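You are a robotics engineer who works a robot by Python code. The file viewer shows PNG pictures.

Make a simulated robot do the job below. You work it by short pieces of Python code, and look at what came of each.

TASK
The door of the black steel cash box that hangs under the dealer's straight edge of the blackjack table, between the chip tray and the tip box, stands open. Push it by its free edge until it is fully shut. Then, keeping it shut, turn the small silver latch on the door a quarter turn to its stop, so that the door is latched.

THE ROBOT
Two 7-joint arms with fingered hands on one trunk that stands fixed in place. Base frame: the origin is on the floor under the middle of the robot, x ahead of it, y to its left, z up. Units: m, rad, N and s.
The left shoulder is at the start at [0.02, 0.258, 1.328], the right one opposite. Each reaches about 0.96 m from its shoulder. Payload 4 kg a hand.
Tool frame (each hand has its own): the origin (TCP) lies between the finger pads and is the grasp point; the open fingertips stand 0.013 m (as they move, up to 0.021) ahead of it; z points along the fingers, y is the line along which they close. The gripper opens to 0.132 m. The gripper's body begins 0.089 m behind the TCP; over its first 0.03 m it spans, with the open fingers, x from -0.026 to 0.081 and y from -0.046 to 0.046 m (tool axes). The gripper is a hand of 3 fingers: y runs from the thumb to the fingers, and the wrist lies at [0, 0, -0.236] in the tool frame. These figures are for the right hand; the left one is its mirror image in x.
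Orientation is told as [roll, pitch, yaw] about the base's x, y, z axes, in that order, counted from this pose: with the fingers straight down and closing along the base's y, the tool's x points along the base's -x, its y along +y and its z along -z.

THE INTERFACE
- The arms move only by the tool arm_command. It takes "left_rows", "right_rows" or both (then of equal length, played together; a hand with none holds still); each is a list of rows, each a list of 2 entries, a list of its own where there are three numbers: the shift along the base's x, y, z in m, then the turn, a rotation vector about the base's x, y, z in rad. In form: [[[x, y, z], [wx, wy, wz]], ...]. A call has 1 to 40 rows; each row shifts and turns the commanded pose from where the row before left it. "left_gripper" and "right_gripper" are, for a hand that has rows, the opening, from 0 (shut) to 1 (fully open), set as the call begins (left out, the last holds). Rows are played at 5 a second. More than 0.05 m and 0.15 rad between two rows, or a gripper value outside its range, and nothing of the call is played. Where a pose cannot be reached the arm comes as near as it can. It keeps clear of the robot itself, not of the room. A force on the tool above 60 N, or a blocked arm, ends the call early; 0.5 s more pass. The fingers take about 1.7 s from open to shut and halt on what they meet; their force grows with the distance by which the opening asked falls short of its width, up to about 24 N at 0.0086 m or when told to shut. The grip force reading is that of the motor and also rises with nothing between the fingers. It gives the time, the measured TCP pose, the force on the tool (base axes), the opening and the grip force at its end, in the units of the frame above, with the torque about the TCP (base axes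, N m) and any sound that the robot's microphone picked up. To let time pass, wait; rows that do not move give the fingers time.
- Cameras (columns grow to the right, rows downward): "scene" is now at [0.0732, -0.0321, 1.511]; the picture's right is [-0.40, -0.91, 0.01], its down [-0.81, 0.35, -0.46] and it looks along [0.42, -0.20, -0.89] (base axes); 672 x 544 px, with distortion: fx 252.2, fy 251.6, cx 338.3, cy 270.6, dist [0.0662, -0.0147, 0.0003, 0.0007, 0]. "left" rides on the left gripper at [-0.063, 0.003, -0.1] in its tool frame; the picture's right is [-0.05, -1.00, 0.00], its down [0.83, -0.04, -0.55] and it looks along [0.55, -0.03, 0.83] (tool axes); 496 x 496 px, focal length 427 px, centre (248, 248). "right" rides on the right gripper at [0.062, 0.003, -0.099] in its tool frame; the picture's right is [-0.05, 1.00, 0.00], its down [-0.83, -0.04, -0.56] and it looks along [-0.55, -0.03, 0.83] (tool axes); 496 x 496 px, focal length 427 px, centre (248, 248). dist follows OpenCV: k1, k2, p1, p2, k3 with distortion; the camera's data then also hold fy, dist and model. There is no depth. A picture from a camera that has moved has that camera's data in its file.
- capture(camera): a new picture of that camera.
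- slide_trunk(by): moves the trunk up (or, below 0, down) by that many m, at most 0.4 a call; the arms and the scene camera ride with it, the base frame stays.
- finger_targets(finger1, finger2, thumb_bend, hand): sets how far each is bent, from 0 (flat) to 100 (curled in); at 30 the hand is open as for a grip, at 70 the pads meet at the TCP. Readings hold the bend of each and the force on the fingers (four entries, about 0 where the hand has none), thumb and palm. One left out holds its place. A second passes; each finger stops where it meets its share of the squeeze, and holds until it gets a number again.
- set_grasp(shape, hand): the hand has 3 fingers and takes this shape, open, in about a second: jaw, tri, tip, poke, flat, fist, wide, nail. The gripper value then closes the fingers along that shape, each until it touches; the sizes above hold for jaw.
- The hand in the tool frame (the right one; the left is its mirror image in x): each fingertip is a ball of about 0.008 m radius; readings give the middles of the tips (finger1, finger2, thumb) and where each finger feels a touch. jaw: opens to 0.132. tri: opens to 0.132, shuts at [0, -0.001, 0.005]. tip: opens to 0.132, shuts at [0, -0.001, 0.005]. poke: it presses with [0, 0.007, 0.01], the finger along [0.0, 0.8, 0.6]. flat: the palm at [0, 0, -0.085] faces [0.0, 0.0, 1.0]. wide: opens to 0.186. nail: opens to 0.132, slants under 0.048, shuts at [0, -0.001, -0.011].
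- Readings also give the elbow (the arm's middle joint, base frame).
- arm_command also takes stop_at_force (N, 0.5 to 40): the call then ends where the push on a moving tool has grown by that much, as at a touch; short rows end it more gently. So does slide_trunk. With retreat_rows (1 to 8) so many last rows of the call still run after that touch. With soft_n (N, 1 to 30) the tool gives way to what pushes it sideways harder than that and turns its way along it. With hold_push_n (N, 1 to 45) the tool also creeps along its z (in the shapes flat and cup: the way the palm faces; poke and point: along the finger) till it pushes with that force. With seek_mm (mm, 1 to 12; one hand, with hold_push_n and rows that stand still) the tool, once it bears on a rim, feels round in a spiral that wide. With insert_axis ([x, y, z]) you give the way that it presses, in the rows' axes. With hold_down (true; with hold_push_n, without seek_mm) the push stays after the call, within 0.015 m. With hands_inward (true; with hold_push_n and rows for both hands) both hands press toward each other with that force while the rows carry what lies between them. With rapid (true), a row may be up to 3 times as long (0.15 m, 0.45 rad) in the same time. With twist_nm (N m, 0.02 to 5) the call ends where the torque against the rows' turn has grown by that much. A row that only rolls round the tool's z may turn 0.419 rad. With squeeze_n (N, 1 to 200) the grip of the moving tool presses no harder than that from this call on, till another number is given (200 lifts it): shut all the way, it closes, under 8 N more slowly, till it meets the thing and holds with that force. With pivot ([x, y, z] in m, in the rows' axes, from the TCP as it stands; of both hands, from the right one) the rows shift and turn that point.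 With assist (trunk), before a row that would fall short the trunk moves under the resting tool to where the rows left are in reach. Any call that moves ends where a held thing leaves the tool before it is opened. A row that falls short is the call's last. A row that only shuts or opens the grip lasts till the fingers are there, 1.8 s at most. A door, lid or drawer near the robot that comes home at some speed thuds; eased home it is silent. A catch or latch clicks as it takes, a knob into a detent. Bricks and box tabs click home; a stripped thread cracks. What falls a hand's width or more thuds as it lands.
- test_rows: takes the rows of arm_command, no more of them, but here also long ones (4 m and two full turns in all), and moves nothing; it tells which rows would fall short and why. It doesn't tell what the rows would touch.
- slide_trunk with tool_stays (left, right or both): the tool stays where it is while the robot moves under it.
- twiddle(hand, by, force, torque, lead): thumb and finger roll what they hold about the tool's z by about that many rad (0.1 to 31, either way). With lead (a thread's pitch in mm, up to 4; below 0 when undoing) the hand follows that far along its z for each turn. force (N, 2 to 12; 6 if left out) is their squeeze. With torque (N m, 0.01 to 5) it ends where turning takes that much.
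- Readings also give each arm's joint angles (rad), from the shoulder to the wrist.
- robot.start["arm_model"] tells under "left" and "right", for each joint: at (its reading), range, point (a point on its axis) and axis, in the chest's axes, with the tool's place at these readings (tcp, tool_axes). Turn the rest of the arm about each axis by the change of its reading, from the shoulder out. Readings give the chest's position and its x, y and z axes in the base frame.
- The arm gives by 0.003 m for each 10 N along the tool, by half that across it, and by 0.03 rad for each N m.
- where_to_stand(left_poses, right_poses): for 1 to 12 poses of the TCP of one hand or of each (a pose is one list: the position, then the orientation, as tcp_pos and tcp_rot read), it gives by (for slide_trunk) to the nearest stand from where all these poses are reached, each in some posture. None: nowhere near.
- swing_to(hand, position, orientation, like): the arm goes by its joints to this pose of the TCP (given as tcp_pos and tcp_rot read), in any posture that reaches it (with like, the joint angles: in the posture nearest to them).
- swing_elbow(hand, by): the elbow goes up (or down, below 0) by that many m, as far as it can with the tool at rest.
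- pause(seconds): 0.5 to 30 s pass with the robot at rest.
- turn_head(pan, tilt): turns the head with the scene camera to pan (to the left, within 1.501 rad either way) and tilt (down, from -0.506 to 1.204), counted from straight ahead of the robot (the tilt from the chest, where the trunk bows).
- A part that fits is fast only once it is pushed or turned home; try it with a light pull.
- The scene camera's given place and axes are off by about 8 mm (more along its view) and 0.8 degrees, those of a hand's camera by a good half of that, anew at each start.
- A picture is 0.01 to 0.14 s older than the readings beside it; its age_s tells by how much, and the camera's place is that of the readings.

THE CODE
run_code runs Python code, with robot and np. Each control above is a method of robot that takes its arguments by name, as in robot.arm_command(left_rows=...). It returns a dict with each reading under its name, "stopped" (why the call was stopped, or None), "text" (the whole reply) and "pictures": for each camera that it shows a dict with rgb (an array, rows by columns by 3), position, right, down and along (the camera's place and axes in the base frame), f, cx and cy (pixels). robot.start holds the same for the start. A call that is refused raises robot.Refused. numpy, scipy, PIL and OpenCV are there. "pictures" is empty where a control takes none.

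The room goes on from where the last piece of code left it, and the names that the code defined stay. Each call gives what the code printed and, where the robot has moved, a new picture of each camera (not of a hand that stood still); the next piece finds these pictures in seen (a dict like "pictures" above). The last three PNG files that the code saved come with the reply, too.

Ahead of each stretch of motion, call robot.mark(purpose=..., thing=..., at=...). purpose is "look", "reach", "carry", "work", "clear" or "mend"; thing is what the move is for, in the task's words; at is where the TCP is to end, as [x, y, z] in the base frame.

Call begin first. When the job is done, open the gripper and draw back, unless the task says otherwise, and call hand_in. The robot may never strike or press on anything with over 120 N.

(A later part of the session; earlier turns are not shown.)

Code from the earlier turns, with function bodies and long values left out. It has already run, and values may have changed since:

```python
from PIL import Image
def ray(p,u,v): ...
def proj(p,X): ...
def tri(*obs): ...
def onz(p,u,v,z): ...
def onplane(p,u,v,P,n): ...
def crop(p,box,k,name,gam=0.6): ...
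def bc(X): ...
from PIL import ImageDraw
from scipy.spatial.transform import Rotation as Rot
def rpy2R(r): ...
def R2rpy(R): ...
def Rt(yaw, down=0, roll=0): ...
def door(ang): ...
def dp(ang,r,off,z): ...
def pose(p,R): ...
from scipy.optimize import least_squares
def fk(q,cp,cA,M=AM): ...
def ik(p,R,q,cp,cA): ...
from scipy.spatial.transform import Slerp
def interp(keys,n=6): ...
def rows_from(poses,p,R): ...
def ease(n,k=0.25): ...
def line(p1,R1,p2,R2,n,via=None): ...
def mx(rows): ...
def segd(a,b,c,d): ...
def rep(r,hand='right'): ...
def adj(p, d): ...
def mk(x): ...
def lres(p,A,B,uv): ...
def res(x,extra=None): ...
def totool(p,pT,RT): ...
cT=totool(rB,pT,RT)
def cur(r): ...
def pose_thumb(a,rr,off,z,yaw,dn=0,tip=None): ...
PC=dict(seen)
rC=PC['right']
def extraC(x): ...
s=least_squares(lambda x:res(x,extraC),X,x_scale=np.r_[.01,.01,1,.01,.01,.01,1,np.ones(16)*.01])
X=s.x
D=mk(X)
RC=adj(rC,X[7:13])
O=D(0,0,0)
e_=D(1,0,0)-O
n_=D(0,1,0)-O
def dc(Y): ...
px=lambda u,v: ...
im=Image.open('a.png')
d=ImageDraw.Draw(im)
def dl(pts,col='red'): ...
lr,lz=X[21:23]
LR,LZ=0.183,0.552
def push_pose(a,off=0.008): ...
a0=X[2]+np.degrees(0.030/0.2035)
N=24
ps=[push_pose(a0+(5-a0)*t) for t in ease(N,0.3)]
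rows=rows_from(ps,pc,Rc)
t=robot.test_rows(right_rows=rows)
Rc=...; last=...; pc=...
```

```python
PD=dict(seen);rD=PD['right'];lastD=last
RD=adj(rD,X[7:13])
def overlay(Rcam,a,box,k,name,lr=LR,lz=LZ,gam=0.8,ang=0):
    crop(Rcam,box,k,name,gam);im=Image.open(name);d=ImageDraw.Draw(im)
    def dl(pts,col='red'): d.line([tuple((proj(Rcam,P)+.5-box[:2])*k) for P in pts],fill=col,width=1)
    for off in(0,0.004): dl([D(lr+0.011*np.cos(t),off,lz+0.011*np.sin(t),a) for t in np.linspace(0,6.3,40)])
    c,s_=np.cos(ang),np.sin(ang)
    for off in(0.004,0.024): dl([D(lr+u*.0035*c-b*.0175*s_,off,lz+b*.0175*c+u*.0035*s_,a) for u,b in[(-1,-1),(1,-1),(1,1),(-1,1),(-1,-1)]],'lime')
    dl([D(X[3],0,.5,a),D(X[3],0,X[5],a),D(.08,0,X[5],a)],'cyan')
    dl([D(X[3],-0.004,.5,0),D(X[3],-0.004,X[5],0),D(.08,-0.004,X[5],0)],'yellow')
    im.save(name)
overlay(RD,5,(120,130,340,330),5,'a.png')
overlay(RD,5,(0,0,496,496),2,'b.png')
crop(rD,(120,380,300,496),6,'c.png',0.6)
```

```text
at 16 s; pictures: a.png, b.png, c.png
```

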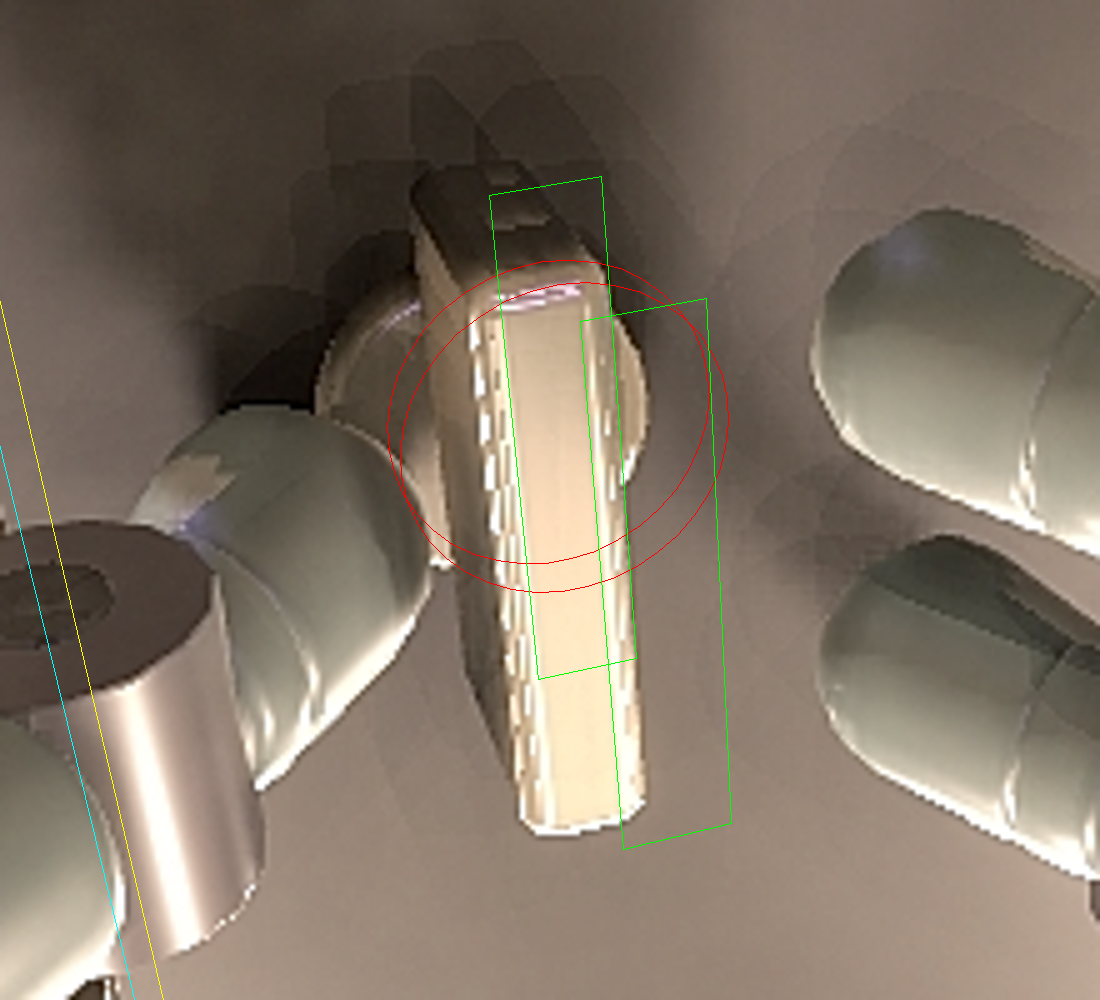

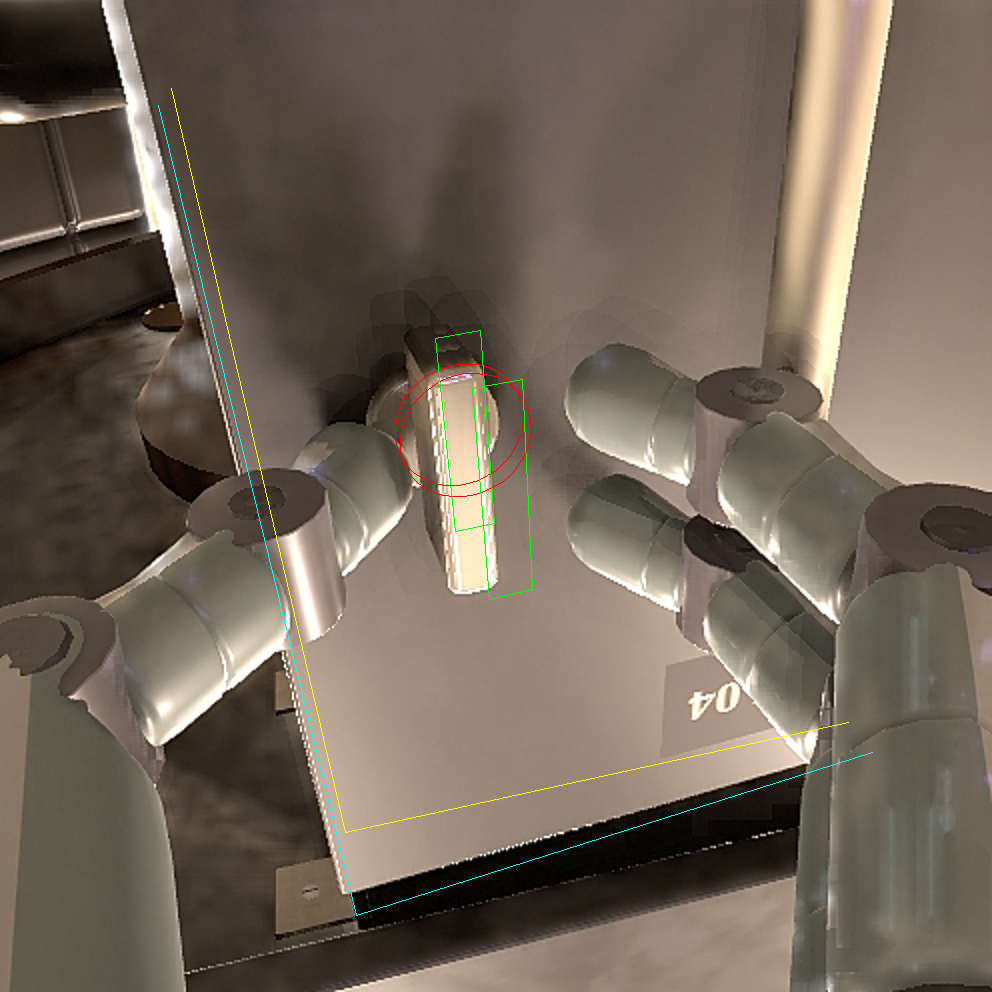

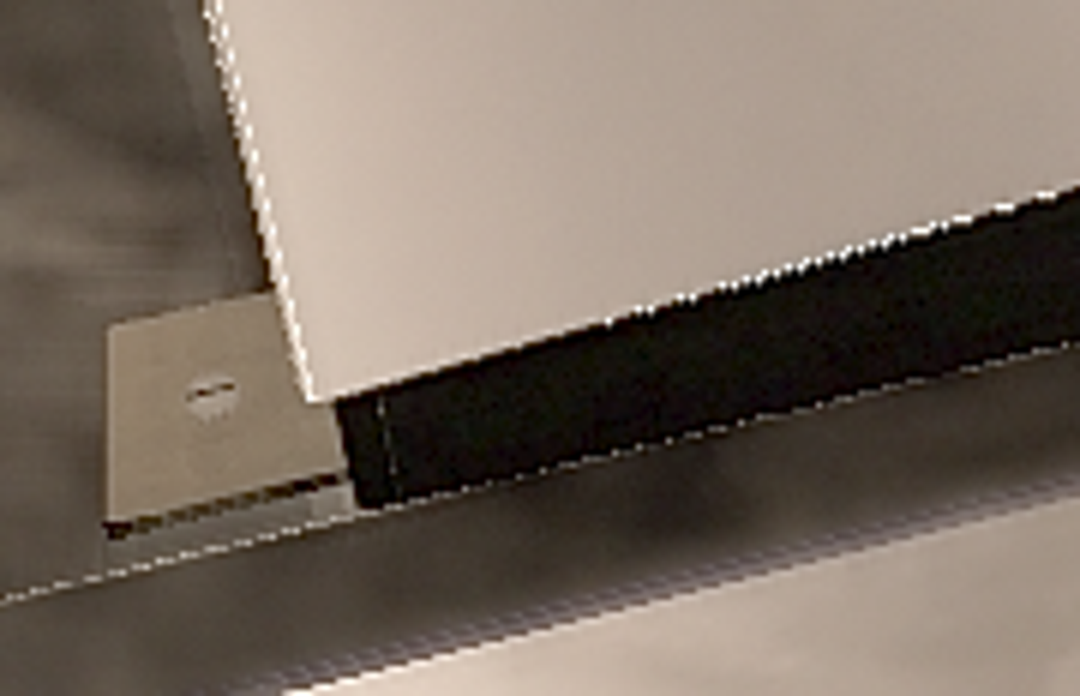

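```python
pa=lambda u,v:np.array([120+u/5-.5,130+v/5-.5])
def fD(y):
    a,dr,dz,wl,wh,wt,lr,lz=y
    F=lambda r,off,z:D(r+dr,off,z+dz,a)
    o=[]
    o+=list(proj(RD,F(X[3],0,X[5]))-[171.7,446.3])
    o+=lres(RD,F(X[3],0,X[5]),F(X[3],0,.5),(63,0))
    o+=lres(RD,F(X[3],0,X[5]),F(.08,0,X[5]),(299.5,410.5))
    # wing front face centre line ends, root
    o+=list((proj(RD,F(lr,wh,lz-wl))-pa(538,293))/1.5)+list((proj(RD,F(lr,wh,lz+wl))-pa(583,826))/1.5)
    o+=list((proj(RD,F(lr,0.004,lz-wl))-pa(468,168))/2)
    o+=list((proj(RD,F(lr,0.004,lz))-pa(487,412))/2)
    # in the earlier view
    G=lambda r,off,z:D(r,off,z)
    o+=list((proj(RC,G(lr,wh,lz-wl))-px(495,190))/1.5)+list((proj(RC,G(lr,0.004,lz-wl))-px(256,150))/1.5)
    o+=[(wt-.0035)/.001]
    return o
s=least_squares(fD,[4,0.004,0,.0175,.024,.0035,.183,.552],x_scale=[1,.01,.01,.01,.01,.01,.01,.01]);print(s.x,s.fun.round(1))
aD,drD,dzD,wl,wh,wt,LR,LZ=s.x
pT,RT=cur(lastD)
def dcA(Y,a):
    O=D(0,0,0,a);return np.array([(Y-O)@(D(1,0,0,a)-O)-drD,(Y-O)@(D(0,1,0,a)-O),Y[2]-dzD])
for t in lastD['right_fingertips']: print(dcA(pT+RT@np.array(t),aD))
print('latch in tool',RT.T@(D(LR+drD,0,LZ+dzD,aD)-pT))
print('pull bar',[dcA(onplane(RD,u,v,D(0,0.034,0,aD),D(0,1,0,aD)-D(0,0,0,aD)),aD) for u,v in[(401,0),(445,0),(382,170),(419,170)]])
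```

```text
[3.0032 0.0016 0.001  0.0179 0.0255 0.0035 0.1848 0.5518] [ 0.4 -1.1  1.6  0.5  0.8  0.5  1.1 -0.6 -0.1 -0.   0.7  1.1 -0.5  0.
 -3.2 -0.4  0. ]
[0.1597 0.025  0.5384]
[0.1601 0.0238 0.5628]
[0.2004 0.0152 0.5502]
latch in tool [-0.0016 -0.01    0.0219]
pull bar [array([0.1436, 0.034 , 0.4921]), array([0.1322, 0.034 , 0.4928]), array([0.1437, 0.034 , 0.5321]), array([0.132 , 0.034 , 0.5339])]
at 16 s; pictures: none, as the robot has not moved
```

```python
nS=D(0,1,0,0)-D(0,0,0,0);eS=D(1,0,0,0)-D(0,0,0,0)
LRw,LZw=LR+drD,LZ+dzD
pE,RE=pose_thumb(0,LRw+0.020,0.0135,LZw,-33,2)
sl=Slerp([0,1],Rot.from_matrix([Rc,RE]))
ps=[(pc+(pE-pc)*t,sl(t).as_matrix()) for t in (0.3,0.58,0.82,1)]+[(pE-nS*0.0015*i,RE) for i in range(1,11)]
rows=rows_from(ps,pc,Rc);print(mx(rows),pE-pc)
robot.mark(purpose='work',thing='cash box door, pushed shut by its free edge',at=[float(x) for x in pE-nS*0.006])
last=robot.arm_command(right_rows=rows,stop_at_force=4);rep(last);print(last['text'])
pT,RT=cur(last)
for t in last['right_fingertips']: print(dcA(pT+RT@np.array(t),0))
```

```text
(np.float64(0.00396662250403477), np.float64(0.004565508544889988)) [ 0.0059 -0.0118  0.0009]
stopped stopped in row 8 (right hand): the force on the tool changed by as much as was asked; the commanded pose now lies on the row's line, as far along as the tool got t 17.9
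  tcp_pos [0.602, -0.6368, 0.5536]
  tcp_rot [0.072, -1.527, -0.65]
  wrist_force [-1.5, 0.7, -0.6]
  moment [0.01, -0.03, -0.04]
  opening 0.0229
  grasp_force 0.0
  finger forces [0.0, 0.3, 0.0, 0.1, 1.4, 0.0]
  fingertips [[0.0126, 0.0207, 0.0049], [-0.0117, 0.0193, 0.0044], [0.0008, -0.0211, 0.0033]]
  joint angles [0.356, 0.709, -0.588, 0.744, -1.669, -0.833, 1.321]
  elbow [0.1492, -0.4659, 0.8348]
  right joints allow a turn about the tool's z of [1.571, -4.363]
  trunk travel left (down, up) [-0.145, 0.316]
  chest position [0.0573, -0.0024, 1.1082]
  chest axes [[0.9668, 0.0004, -0.2555], [0.0, 1.0, 0.0016], [0.2555, -0.0016, 0.9668]]
  head pan, tilt [-0.417, 1.059]
  stopped in row 8 (right hand) the force on the tool changed by as much as was asked; the commanded pose now lies on the row's line, as far along as the tool got
time_s: 17.9
left_tcp_pos: [0.3332, 0.0829, 0.5265]
left_tcp_rot: [-0.001, 0.0, 0.001]
left_wrist_force: [-0.6, -0.1, 0.8]
left_moment: [-0.01, 0.0, 0.01]
left_opening: 0.132
left_grasp_force: 0.1
left_shape: jaw
left_bend: [30.0, 30.0, 30.0]
left_finger forces: [0.1, 0.0, 0.0, 0.0, 0.0, 0.0]
left_fingertips: [[-0.012, 0.0742, 0.0057], [0.0121, 0.0747, 0.0058], [0.0003, -0.0744, 0.0037]]
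left_joint angles: [-0.028, 0.187, -0.766, 1.979, -0.065, -1.644, 2.349]
left_elbow: [0.0199, 0.2985, 0.7707]
right_tcp_pos: [0.602, -0.6368, 0.5536]
right_tcp_rot: [0.072, -1.527, -0.65]
right_wrist_force: [-1.5, 0.7, -0.6]
right_moment: [0.01, -0.03, -0.04]
right_opening: 0.0229
right_grasp_force: 0.0
right_shape: jaw
right_bend: [63.0, 63.0, 63.0]
right_finger forces: [0.0, 0.3, 0.0, 0.1, 1.4, 0.0]
right_fingertips: [[0.0126, 0.0207, 0.0049], [-0.0117, 0.0193, 0.0044], [0.0008, -0.0211, 0.0033]]
right_touch: [-, [-0.0116, 0.0431, -0.0051], [-0.0053, -0.0233, 0.0146]]
right_joint angles: [0.356, 0.709, -0.588, 0.744, -1.669, -0.833, 1.321]
right_elbow: [0.1492, -0.4659, 0.8348]
right joints allow a turn about the tool's z of: [1.571, -4.363]
trunk travel left (down, up): [-0.145, 0.316]
chest position: [0.0573, -0.0024, 1.1082]
chest axes: [[0.9668, 0.0004, -0.2555], [0.0, 1.0, 0.0016], [0.2555, -0.0016, 0.9668]]
head pan, tilt: [-0.417, 1.059]
stopped in row 8 (right hand): the force on the tool changed by as much as was asked; the commanded pose now lies on the row's line, as far along as the tool got
[0.1625 0.0205 0.5398]
[0.1638 0.0197 0.5641]
[0.2037 0.0132 0.5516]
at 18 s; pictures: scene, right
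```

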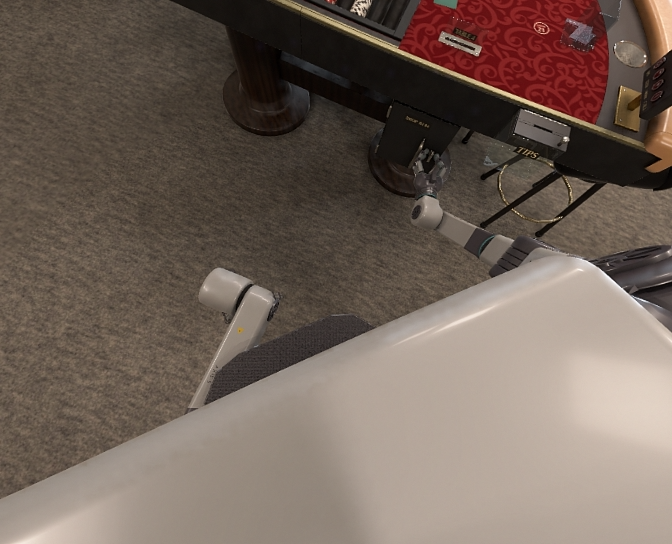

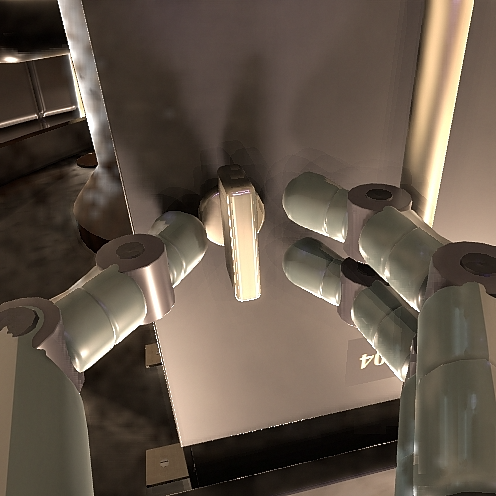

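```python
PE=dict(seen);rE=PE['right'];lastE=last;RE_=adj(rE,X[7:13])
crop(rE,(130,140,350,330),5,'a.png',0.8)
crop(rE,(120,380,300,496),6,'c.png',0.5)
crop(rE,(30,0,190,200),5,'b.png',0.5)
```

```text
at 18 s; pictures: a.png, c.png, b.png
```

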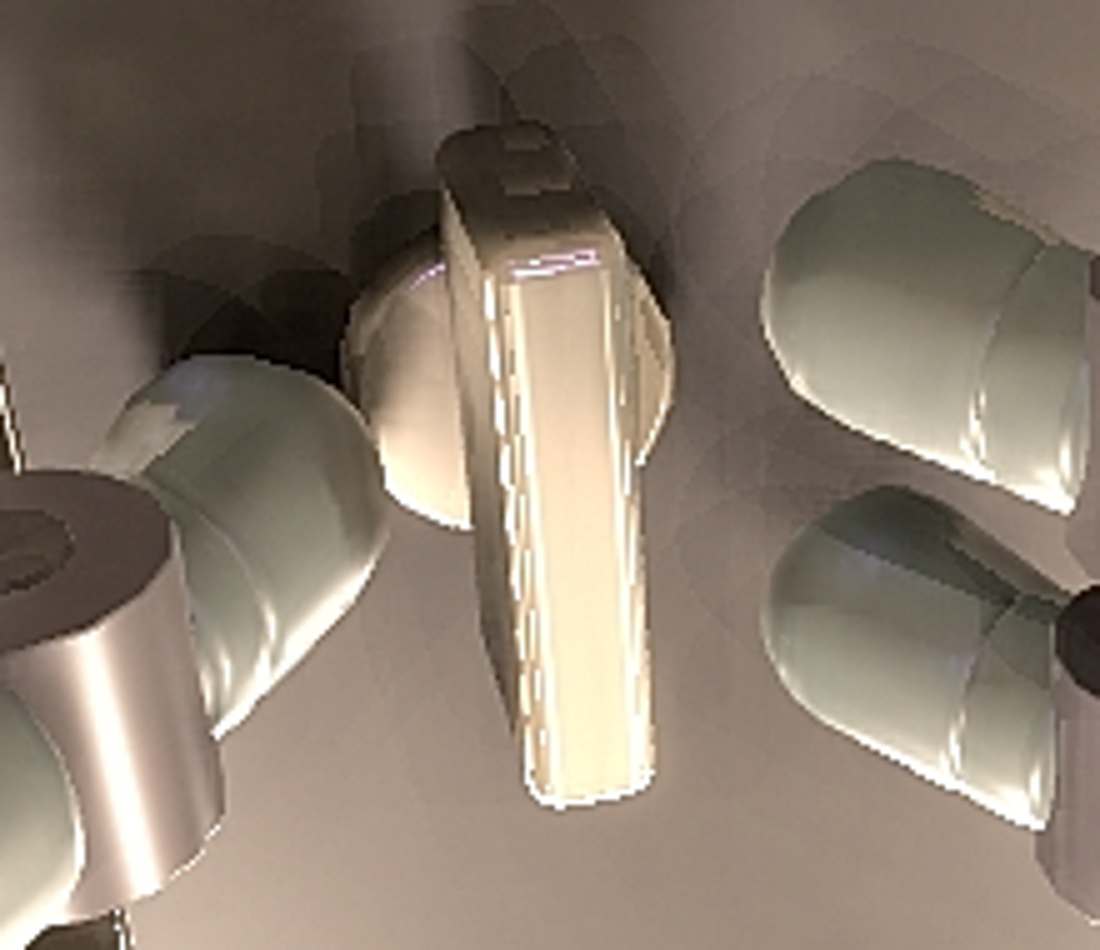

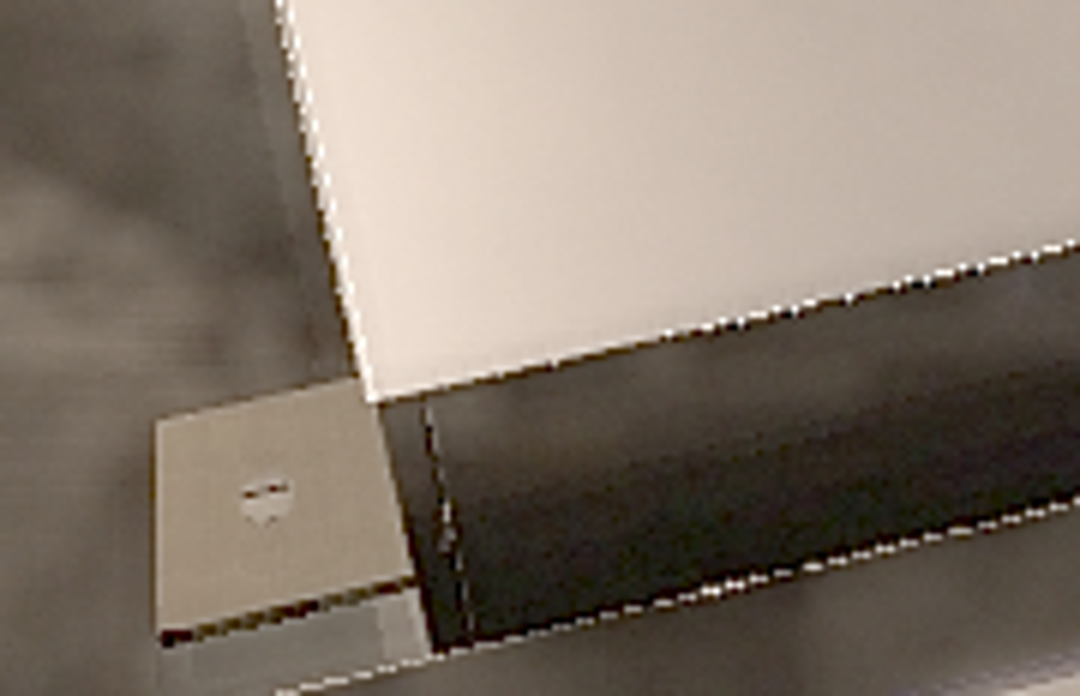

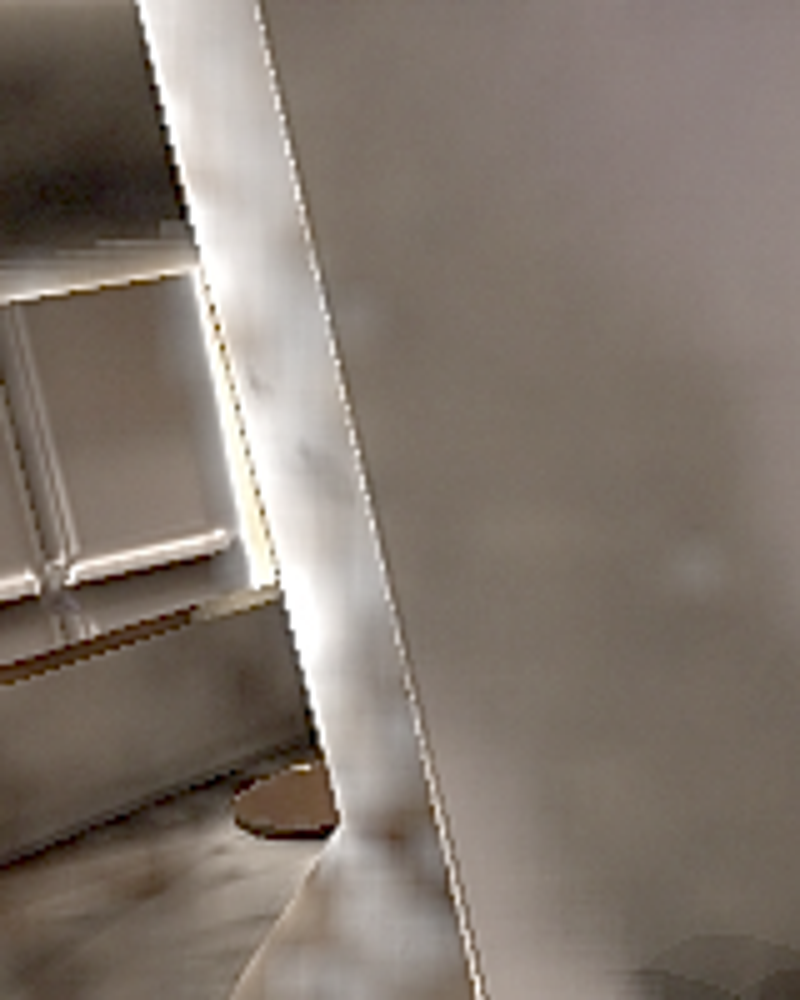

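```python
pb=lambda u,v:np.array([130+u/5-.5,140+v/5-.5])
def fE(y):
    a,dr,dz=y
    F=lambda r,off,z:D(r+dr,off,z+dz,a);R_=RE_
    o=[]
    o+=list(proj(R_,F(X[3],0,X[5]))-[120+371/6-.5,380+401/6-.5])
    o+=lres(R_,F(X[3],0,X[5]),F(X[3],0,.5),(30+260/5-.5,0))
    o+=lres(R_,F(X[3],0,X[5]),F(.08,0,X[5]),(299.5,420))
    o+=list((proj(R_,F(LR,wh,LZ-wl))-pb(555,260))/1.5)+list((proj(R_,F(LR,wh,LZ+wl))-pb(590,800))/1.5)
    o+=list((proj(R_,F(LR,0.004,LZ-wl))-pb(492,130))/2)
    o+=list((proj(R_,F(LR,0.004,LZ))-pb(510,375))/2)
    return o
s=least_squares(fE,[0,0,0],x_scale=[1,.01,.01]);print(s.x,s.fun.round(1))
aE,drD,dzD=s.x
pT,RT=cur(lastE)
LAT=D(LR+drD,0,LZ+dzD,aE)
for off in (0,0.012,0.025): print(off,'latch in tool',RT.T@(LAT+off*nS-pT))
for t in lastE['right_fingertips']+[[-0.0116, 0.0431, -0.0051], [-0.0053, -0.0233, 0.0146]]: print(dcA(pT+RT@np.array(t),aE))
print(LAT,RT,nS)
# box corner seen in both pictures
print(tri((RD,120+358/6-.5,380+508/6-.5),(RE_,120+432/6-.5,380+652/6-.5)))
print(dcA(onplane(RE_,120+432/6-.5,380+652/6-.5,D(X[3]+drD,0,0,aE),eS),aE))
```

```text
[-0.3567  0.0037 -0.0005] [ 0.4 -0.8  1.  -0.2  0.2  0.3  0.7 -0.7  0.1 -0.3  0.6  1. ]
0 latch in tool [ 0.0014 -0.0075  0.0208]
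0.012 latch in tool [ 0.0019 -0.0051  0.0091]
0.025 latch in tool [ 0.0025 -0.0025 -0.0037]
[0.1602 0.0216 0.5414]
[0.1616 0.0207 0.5657]
[0.2015 0.0145 0.5531]
[0.1401 0.0347 0.5661]
[0.2014 0.0027 0.5587]
[ 0.6153 -0.6544  0.5513] [[-0.0349  0.5464  0.8368]
 [ 0.0265  0.8375 -0.5458]
 [-0.999   0.0031 -0.0437]] [-0.7113  0.7029  0.    ]
(array([ 0.5996, -0.686 ,  0.7223]), [0.0007496129460717636, 0.0007496129460719133])
[ 0.2177 -0.0005  0.7059]
at 18 s; pictures: none, as the robot has not moved
```

```python
pT,RT=cur(last)
Rg=Rot.from_euler('z',-4,degrees=True).as_matrix()@RT
pg=pT+0.0043*eS+[0,0,-0.0018]-0.001*nS
print('wing mid in tool',Rg.T@(LAT+0.016*nS-pg))
sl=Slerp([0,1],Rot.from_matrix([RT,Rg]))
ps=[(pT+(pg-pT)*t,sl(t).as_matrix()) for t in (0.45,0.85,1,1,1,1,1)]
rows=rows_from(ps,pT,RT)
robot.mark(purpose='reach',thing='small silver latch',at=[float(x) for x in pg])
last=robot.arm_command(right_rows=rows,right_gripper=0.0,hold_push_n=5,insert_axis=[float(x) for x in -nS]);rep(last);print(last.get('right_touch'))
pT,RT=cur(last)
for t in last['right_fingertips']: print(dcA(pT+RT@np.array(t),aE))
```

```text
wing mid in tool [0.0003 0.0005 0.0049]
stopped None t 19.7
  tcp_pos [0.6018, -0.6418, 0.5512]
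  tcp_rot [0.081, -1.531, -0.732]
  wrist_force [0.1, 6.4, 0.9]
  moment [-0.05, 0.03, -0.13]
  opening 0.0096
  grasp_force 24.0
  finger forces [11.4, 10.8, 0.0, 0.0, 23.3, 0.0]
  fingertips [[0.0122, 0.011, 0.0052], [-0.0124, 0.0106, 0.0046], [-0.0001, -0.0085, 0.0019]]
  joint angles [0.372, 0.661, -0.552, 0.714, -1.623, -0.852, 1.253]
  elbow [0.1531, -0.4538, 0.8264]
  right joints allow a turn about the tool's z of [1.745, -4.189]
  trunk travel left (down, up) [-0.145, 0.316]
  chest position [0.0573, -0.0011, 1.1088]
  chest axes [[0.9669, 0.0002, -0.2553], [0.0, 1.0, 0.001], [0.2553, -0.0009, 0.9669]]
  head pan, tilt [-0.417, 1.059]
[[0.0103, 0.0067, 0.0071], [-0.0121, 0.005, 0.0039], [-0.0001, -0.0099, 0.0114]]
[0.1736 0.0151 0.5394]
[0.174  0.0147 0.564 ]
[0.1933 0.0155 0.5517]
at 20 s; pictures: scene, right
```

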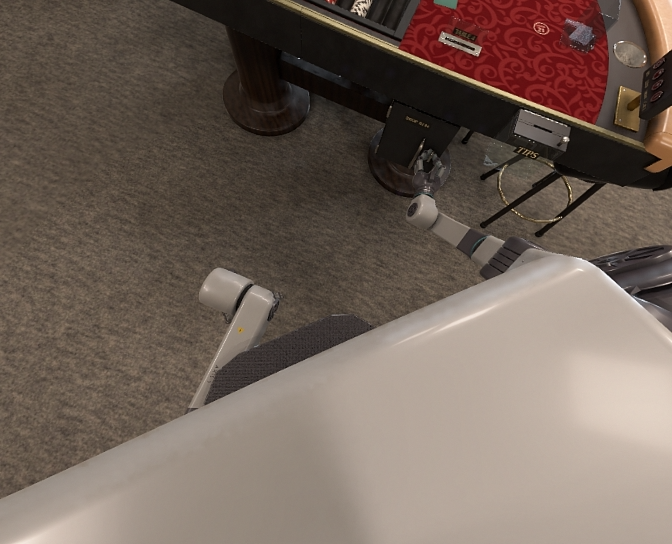

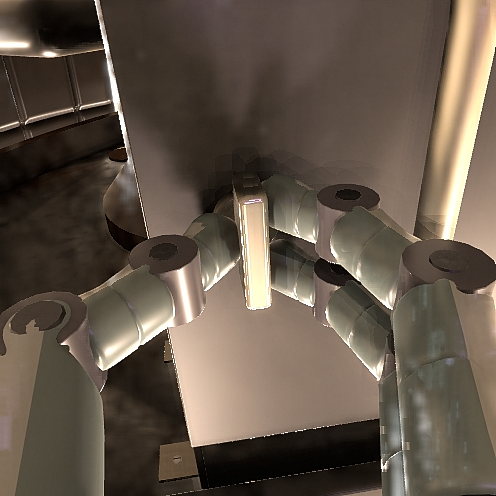

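```python
PF=dict(seen);rF=PF['right'];lastF=last;RF=adj(rF,X[7:13])
crop(rF,(150,140,350,330),5,'a.png',0.6)
crop(rF,(120,380,300,496),6,'c.png',0.5)
print('predicted corner',proj(RF,D(X[3]+drD,0,X[5]+dzD,aE)),'wing ends',proj(RF,LAT+wh*nS-[0,0,wl]),proj(RF,LAT+wh*nS+[0,0,wl]))
piv=LAT+0.015*nS-pT;print(piv)
def turn_poses(p,R,angs,c):
    return [(c+Rot.from_rotvec(nS*a).as_matrix()@(p-c),Rot.from_rotvec(nS*a).as_matrix()@R) for a in angs]
ps=turn_poses(pT,RT,np.radians(np.arange(5,106,5)),LAT)
print(robot.test_rows(right_rows=rows_from(ps,pT,RT))['text'])
```

```text
predicted corner [187.8508 444.7671] wing ends [247.2896 198.4225] [254.1116 305.4097]
[ 0.0028 -0.0021  0.0001]
every row is in reach
right fingertips at the last pose, as now bent (base frame): [[0.594, -0.658, 0.543], [0.611, -0.642, 0.537], [0.606, -0.646, 0.56]]
at 20 s; pictures: scene, a.png, c.png
```

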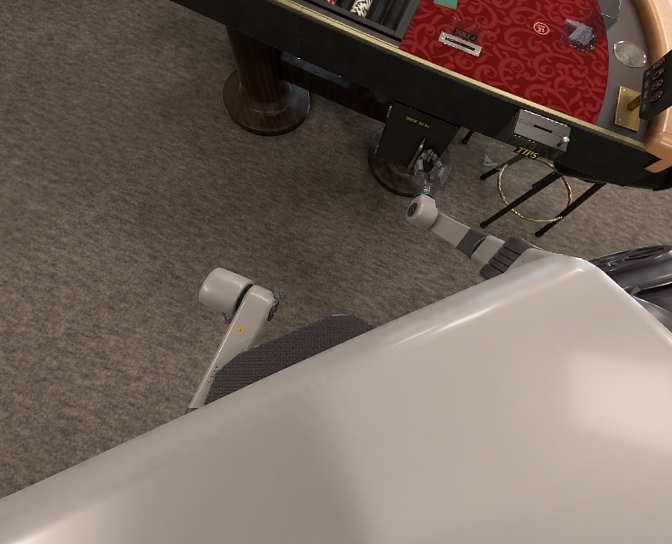

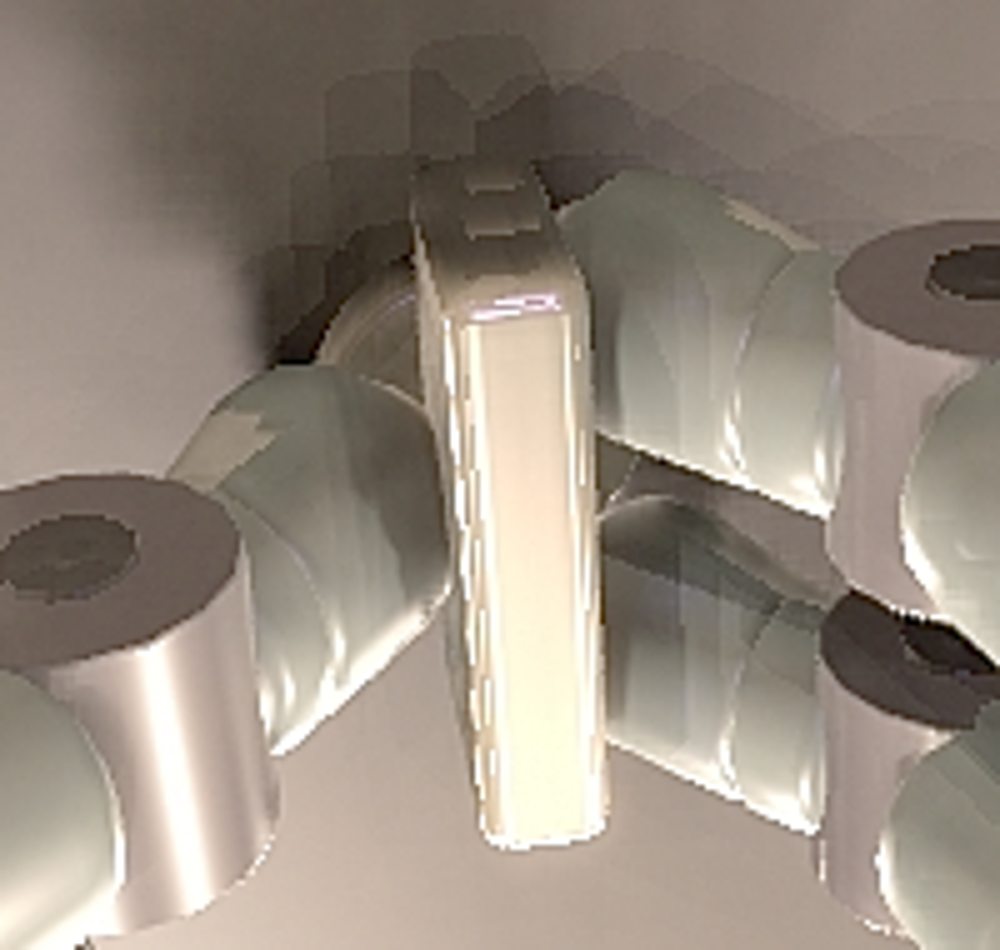

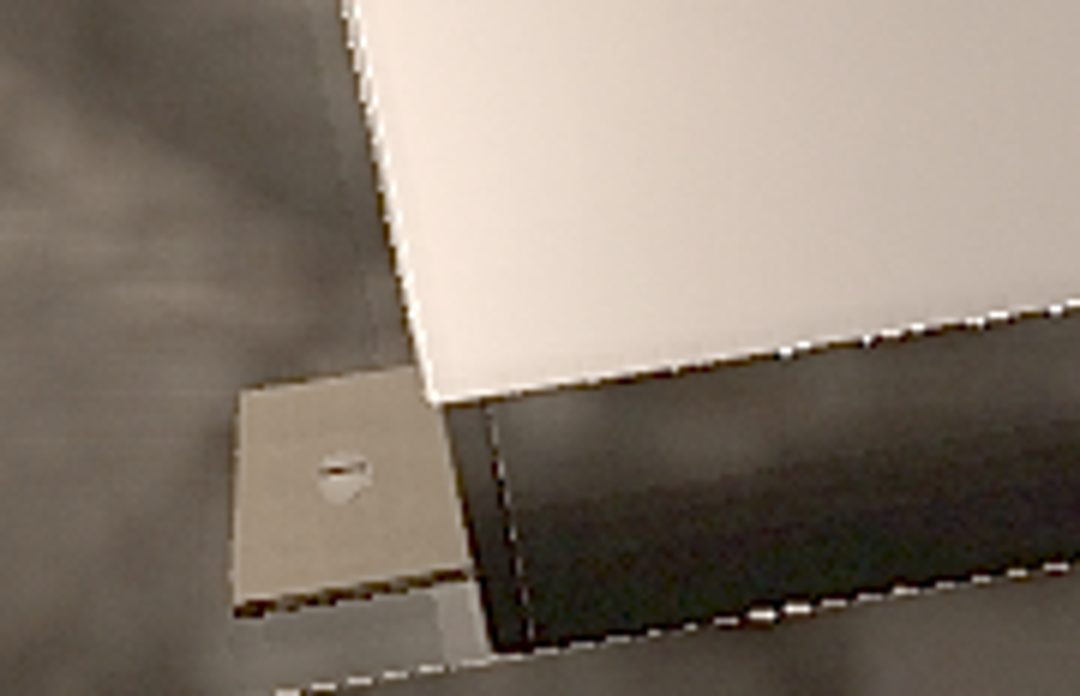

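```python
pT,RT=cur(last)
AX=LAT-0.0012*eS
piv=AX+0.015*nS-pT
steps=[0.04,0.08]+[0.11]*10+[0.09,0.07]+[0.05]*3+[0.035]*6
print(np.degrees(sum(steps)))
rows=[[[float(x) for x in (-0.00025*eS if i<2 else np.zeros(3))],[float(x) for x in nS*a]] for i,a in enumerate(steps)]
robot.mark(purpose='work',thing='small silver latch, a quarter turn to its stop',at=[float(x) for x in pT])
last=robot.arm_command(right_rows=rows,pivot=[float(x) for x in piv],hold_push_n=6,insert_axis=[float(x) for x in -nS],twist_nm=0.25);rep(last);print(last.get('right_touch'))
pG,RG=cur(last)
rv=Rot.from_matrix(RG@RT.T).as_rotvec();print('turned',np.degrees(rv@nS),np.degrees(rv),'shift',(pG-pT)@nS,(pG-pT)@eS,(pG-pT)[2],'torque',np.array(last['right_moment'])@nS)
```

```text
99.69465635276325
stopped stopped in row 23 (right hand): the torque grew by the amount asked; the commanded pose is now the measured one t 25.8
  tcp_pos [0.6045, -0.6402, 0.5512]
  tcp_rot [-1.448, 0.152, 0.759]
  wrist_force [1.2, 1.3, -1.8]
  moment [-0.01, -0.17, 0.0]
  opening 0.0086
  grasp_force 23.9
  finger forces [11.6, 10.6, 0.0, 0.0, 23.2, 0.1]
  fingertips [[0.0124, 0.012, 0.005], [-0.0117, 0.0087, 0.0046], [-0.0002, -0.0098, 0.0016]]
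  joint angles [0.36, 0.583, -0.456, 0.808, -1.367, -0.862, -0.796]
  elbow [0.1513, -0.4333, 0.8164]
  right joints allow a turn about the tool's z of [3.665, -2.269]
  trunk travel left (down, up) [-0.145, 0.316]
  chest position [0.0582, -0.0015, 1.1081]
  chest axes [[0.9667, 0.0001, -0.2557], [0.0002, 1.0, 0.0015], [0.2557, -0.0015, 0.9667]]
  head pan, tilt [-0.417, 1.059]
  stopped in row 23 (right hand) the torque grew by the amount asked; the commanded pose is now the measured one
[[0.0127, 0.007, 0.0052], [-0.0088, 0.0062, 0.0098], [0.0007, -0.0101, 0.0112]]
turned 98.60628040037265 [-70.3975  69.0473   0.3506] shift -0.0007956847366842909 -0.0030359324432220145 0.0 torque -0.11238663310443876
at 26 s; pictures: scene, right
```

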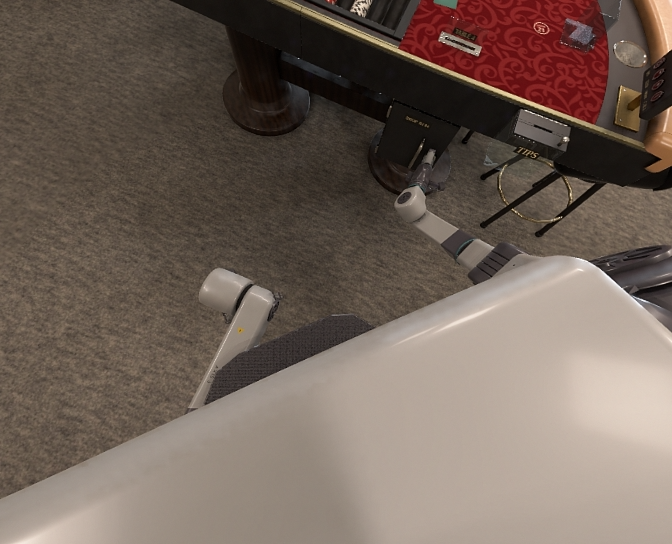

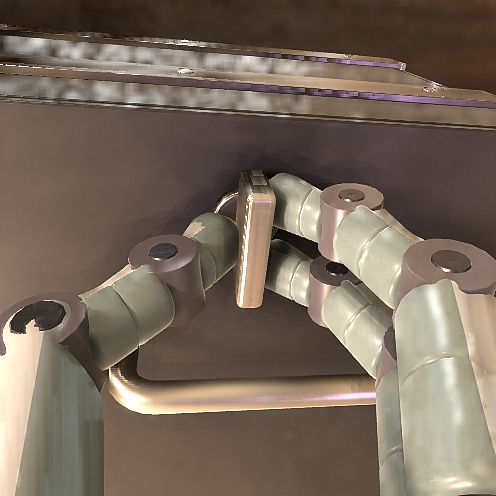

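```python
PG=dict(seen);rG=PG['right'];lastG=last;RG_=adj(rG,X[7:13])
crop(rG,(170,140,350,330),5,'a.png',0.7)
crop(rG,(0,0,496,160),3,'b.png',0.7)
def ang_on(cam,u1,u2,off):
    A=onplane(cam,*u1,LAT+off*nS,nS);B=onplane(cam,*u2,LAT+off*nS,nS);d=B-A
    return np.degrees(np.arctan2(d@eS,-d[2])),np.linalg.norm(d),((A+B)/2-LAT)@eS,((A+B)/2-LAT)[2]
print('before',ang_on(RF,(150+545/5,140+842/5),(150+517/5,140+308/5),wh))
print('edge',ang_on(RG_,(0,98),(495,128),0))
print('wing',ang_on(RG_,(249,306),(262,196),wh))
```

```text
before (np.float64(-0.17507939914346687), np.float64(0.03613016540483737), np.float64(-0.0014987450534721955), np.float64(0.0012613387413505928))
edge (np.float64(0.0866494862203872), np.float64(0.14896971962680783), np.float64(0.030590452960347115), np.float64(-0.005214633327345952))
wing (np.float64(89.95782521751651), np.float64(0.03676240312606638), np.float64(-0.0028742818754789482), np.float64(-0.00032636909035432815))
at 26 s; pictures: a.png, b.png
```

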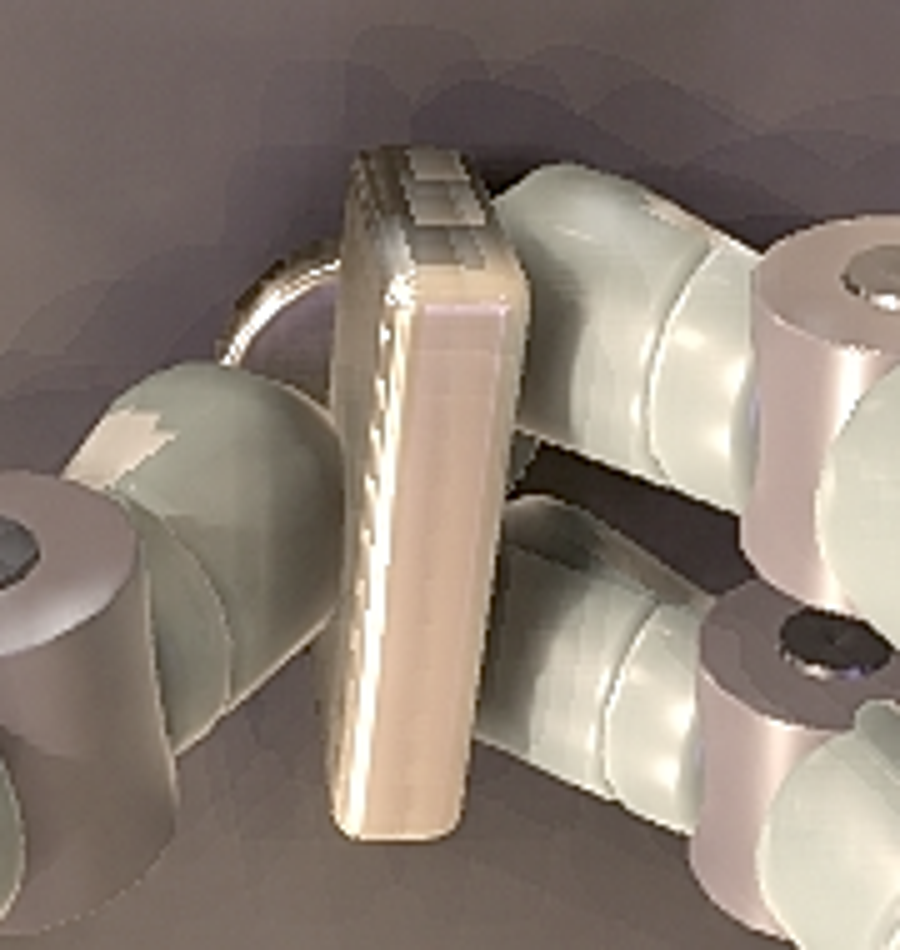

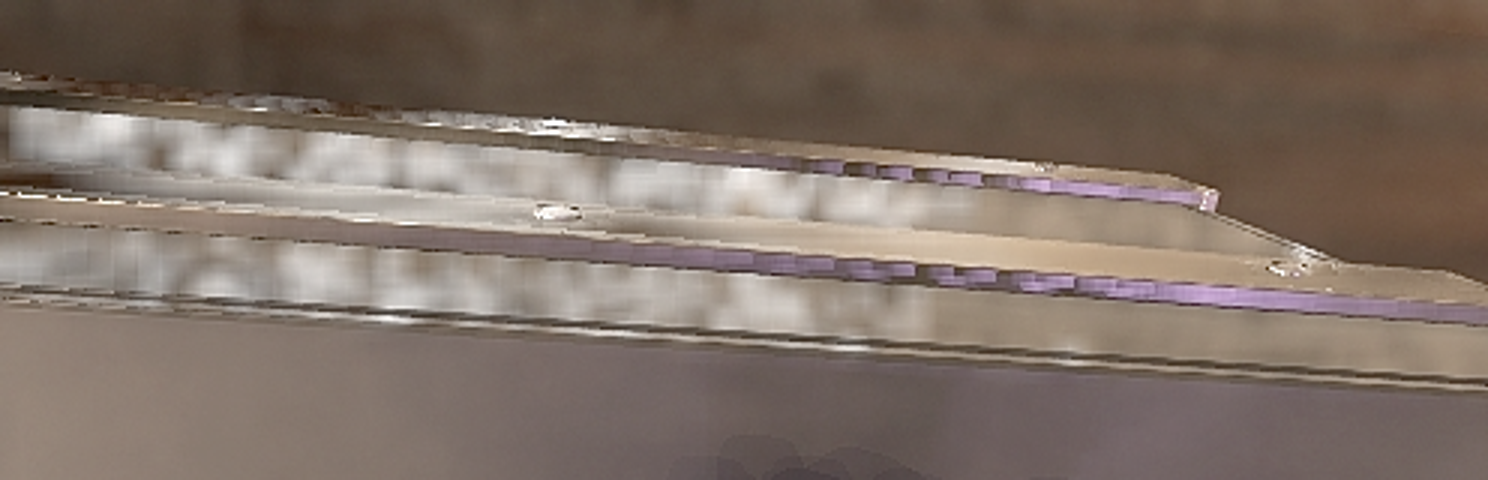

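```python
pT,RT=cur(last)
steps=[0.0004,0.001,0.004,0.01,0.018,0.024,0.026,0.024,0.016,0.007]
rows=[[[float(x) for x in nS*s_+np.array([0,0,0.15*s_ if i>3 else 0])],[0.,0.,0.]] for i,s_ in enumerate(steps)]
t=robot.test_rows(right_rows=rows);print(t['text'])
if 'every row is in reach' in t['text']:
    robot.mark(purpose='clear',thing='small silver latch',at=[float(x) for x in pT+np.sum([r_[0] for r_ in rows],0)])
    last=robot.arm_command(right_rows=rows,right_gripper=1.0);rep(last)
```

```text
every row is in reach
right fingertips at the last pose, as now bent (base frame): [[0.504, -0.561, 0.559], [0.522, -0.544, 0.558], [0.515, -0.55, 0.579]]
stopped None t 28.9
  tcp_pos [0.5108, -0.5478, 0.5702]
  tcp_rot [-1.442, 0.158, 0.758]
  wrist_force [0.1, 0.0, 0.0]
  moment [0.0, 0.01, 0.01]
  opening 0.1314
  grasp_force 0.2
  finger forces [0.0, 0.0, 0.0, 0.0, 0.1, 0.1]
  fingertips [[0.0117, 0.074, 0.0054], [-0.0121, 0.0737, 0.0049], [-0.0001, -0.0755, 0.0038]]
  joint angles [-0.002, 0.585, -0.382, 1.295, -1.292, -1.077, -1.004]
  elbow [0.0466, -0.4374, 0.8132]
  right joints allow a turn about the tool's z of [4.014, -2.094]
  trunk travel left (down, up) [-0.145, 0.316]
  chest position [0.0581, -0.002, 1.1093]
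  chest axes [[0.9669, 0.0003, -0.2551], [0.0, 1.0, 0.0012], [0.2551, -0.0011, 0.9669]]
  head pan, tilt [-0.417, 1.059]
at 29 s; pictures: scene, right
```

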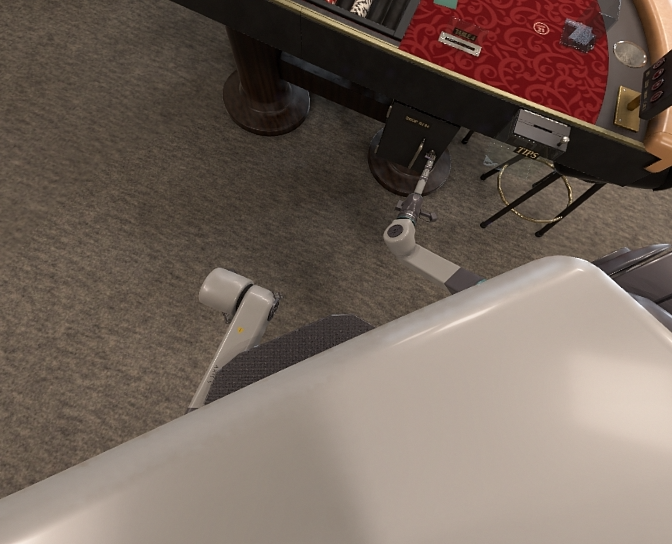

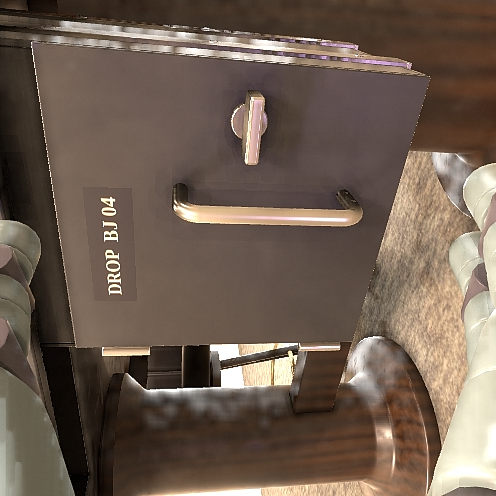

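```python
rH=seen['right'];RH=adj(rH,X[7:13])
crop(rH,(200,70,310,180),9,'a.png',0.8)
crop(rH,(0,10,460,110),3,'b.png',0.7)
print('wing',ang_on(RH,(251.5,163.5),(256.5,97),wh))
print('edge',ang_on(RH,(32,41.5),(429,76.5),0))
for nm,P in [('top free',D(X[3]+drD-.001,0,X[5]+dzD,aE)),('bottom free',D(X[3]+drD-.001,0,X[4]+dzD,aE))]: print(nm,proj(RH,P))
```

```text
wing (np.float64(91.59953128966343), np.float64(0.0368363332979328), np.float64(-0.00394943847509864), np.float64(3.547046531582332e-05))
edge (np.float64(-0.1247988831294826), np.float64(0.2248687470920874), np.float64(0.02874036672902791), np.float64(0.0042994490775415395))
top free [29.5461 34.9485]
bottom free [426.3466  69.9523]
at 29 s; pictures: a.png, b.png
```

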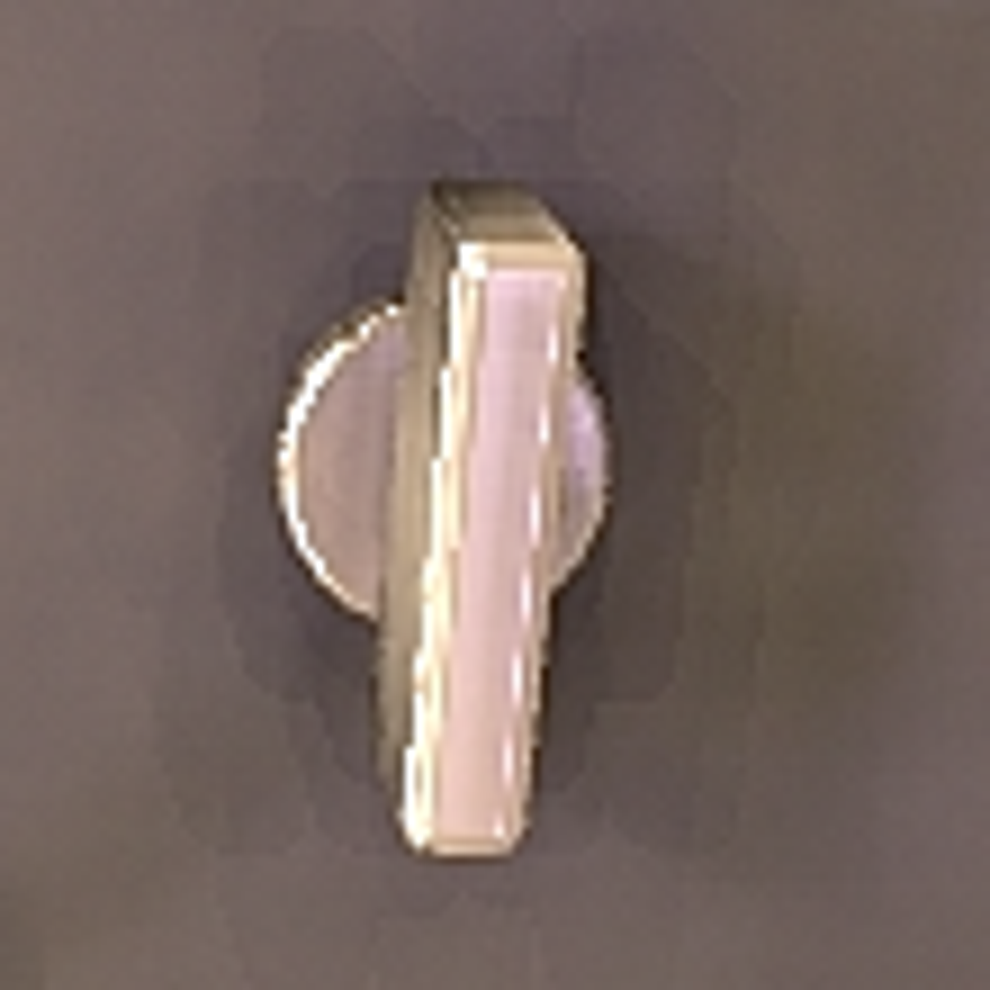

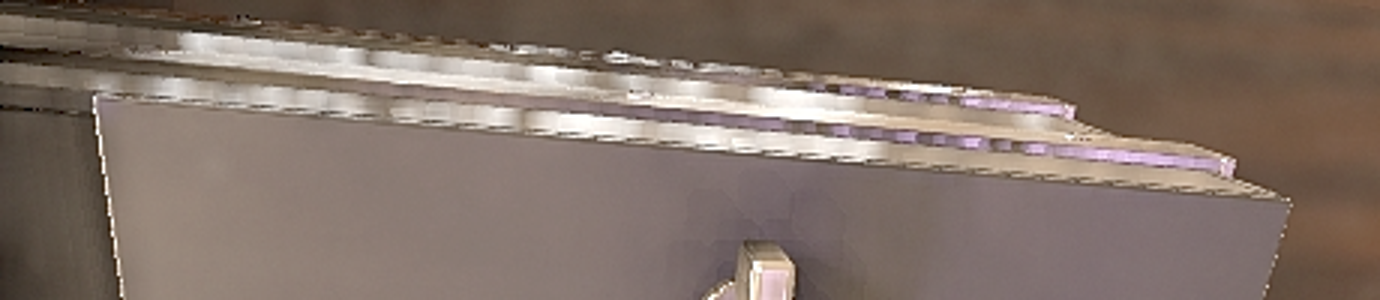

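Request:
hand_in()

```text
Handed in.
```

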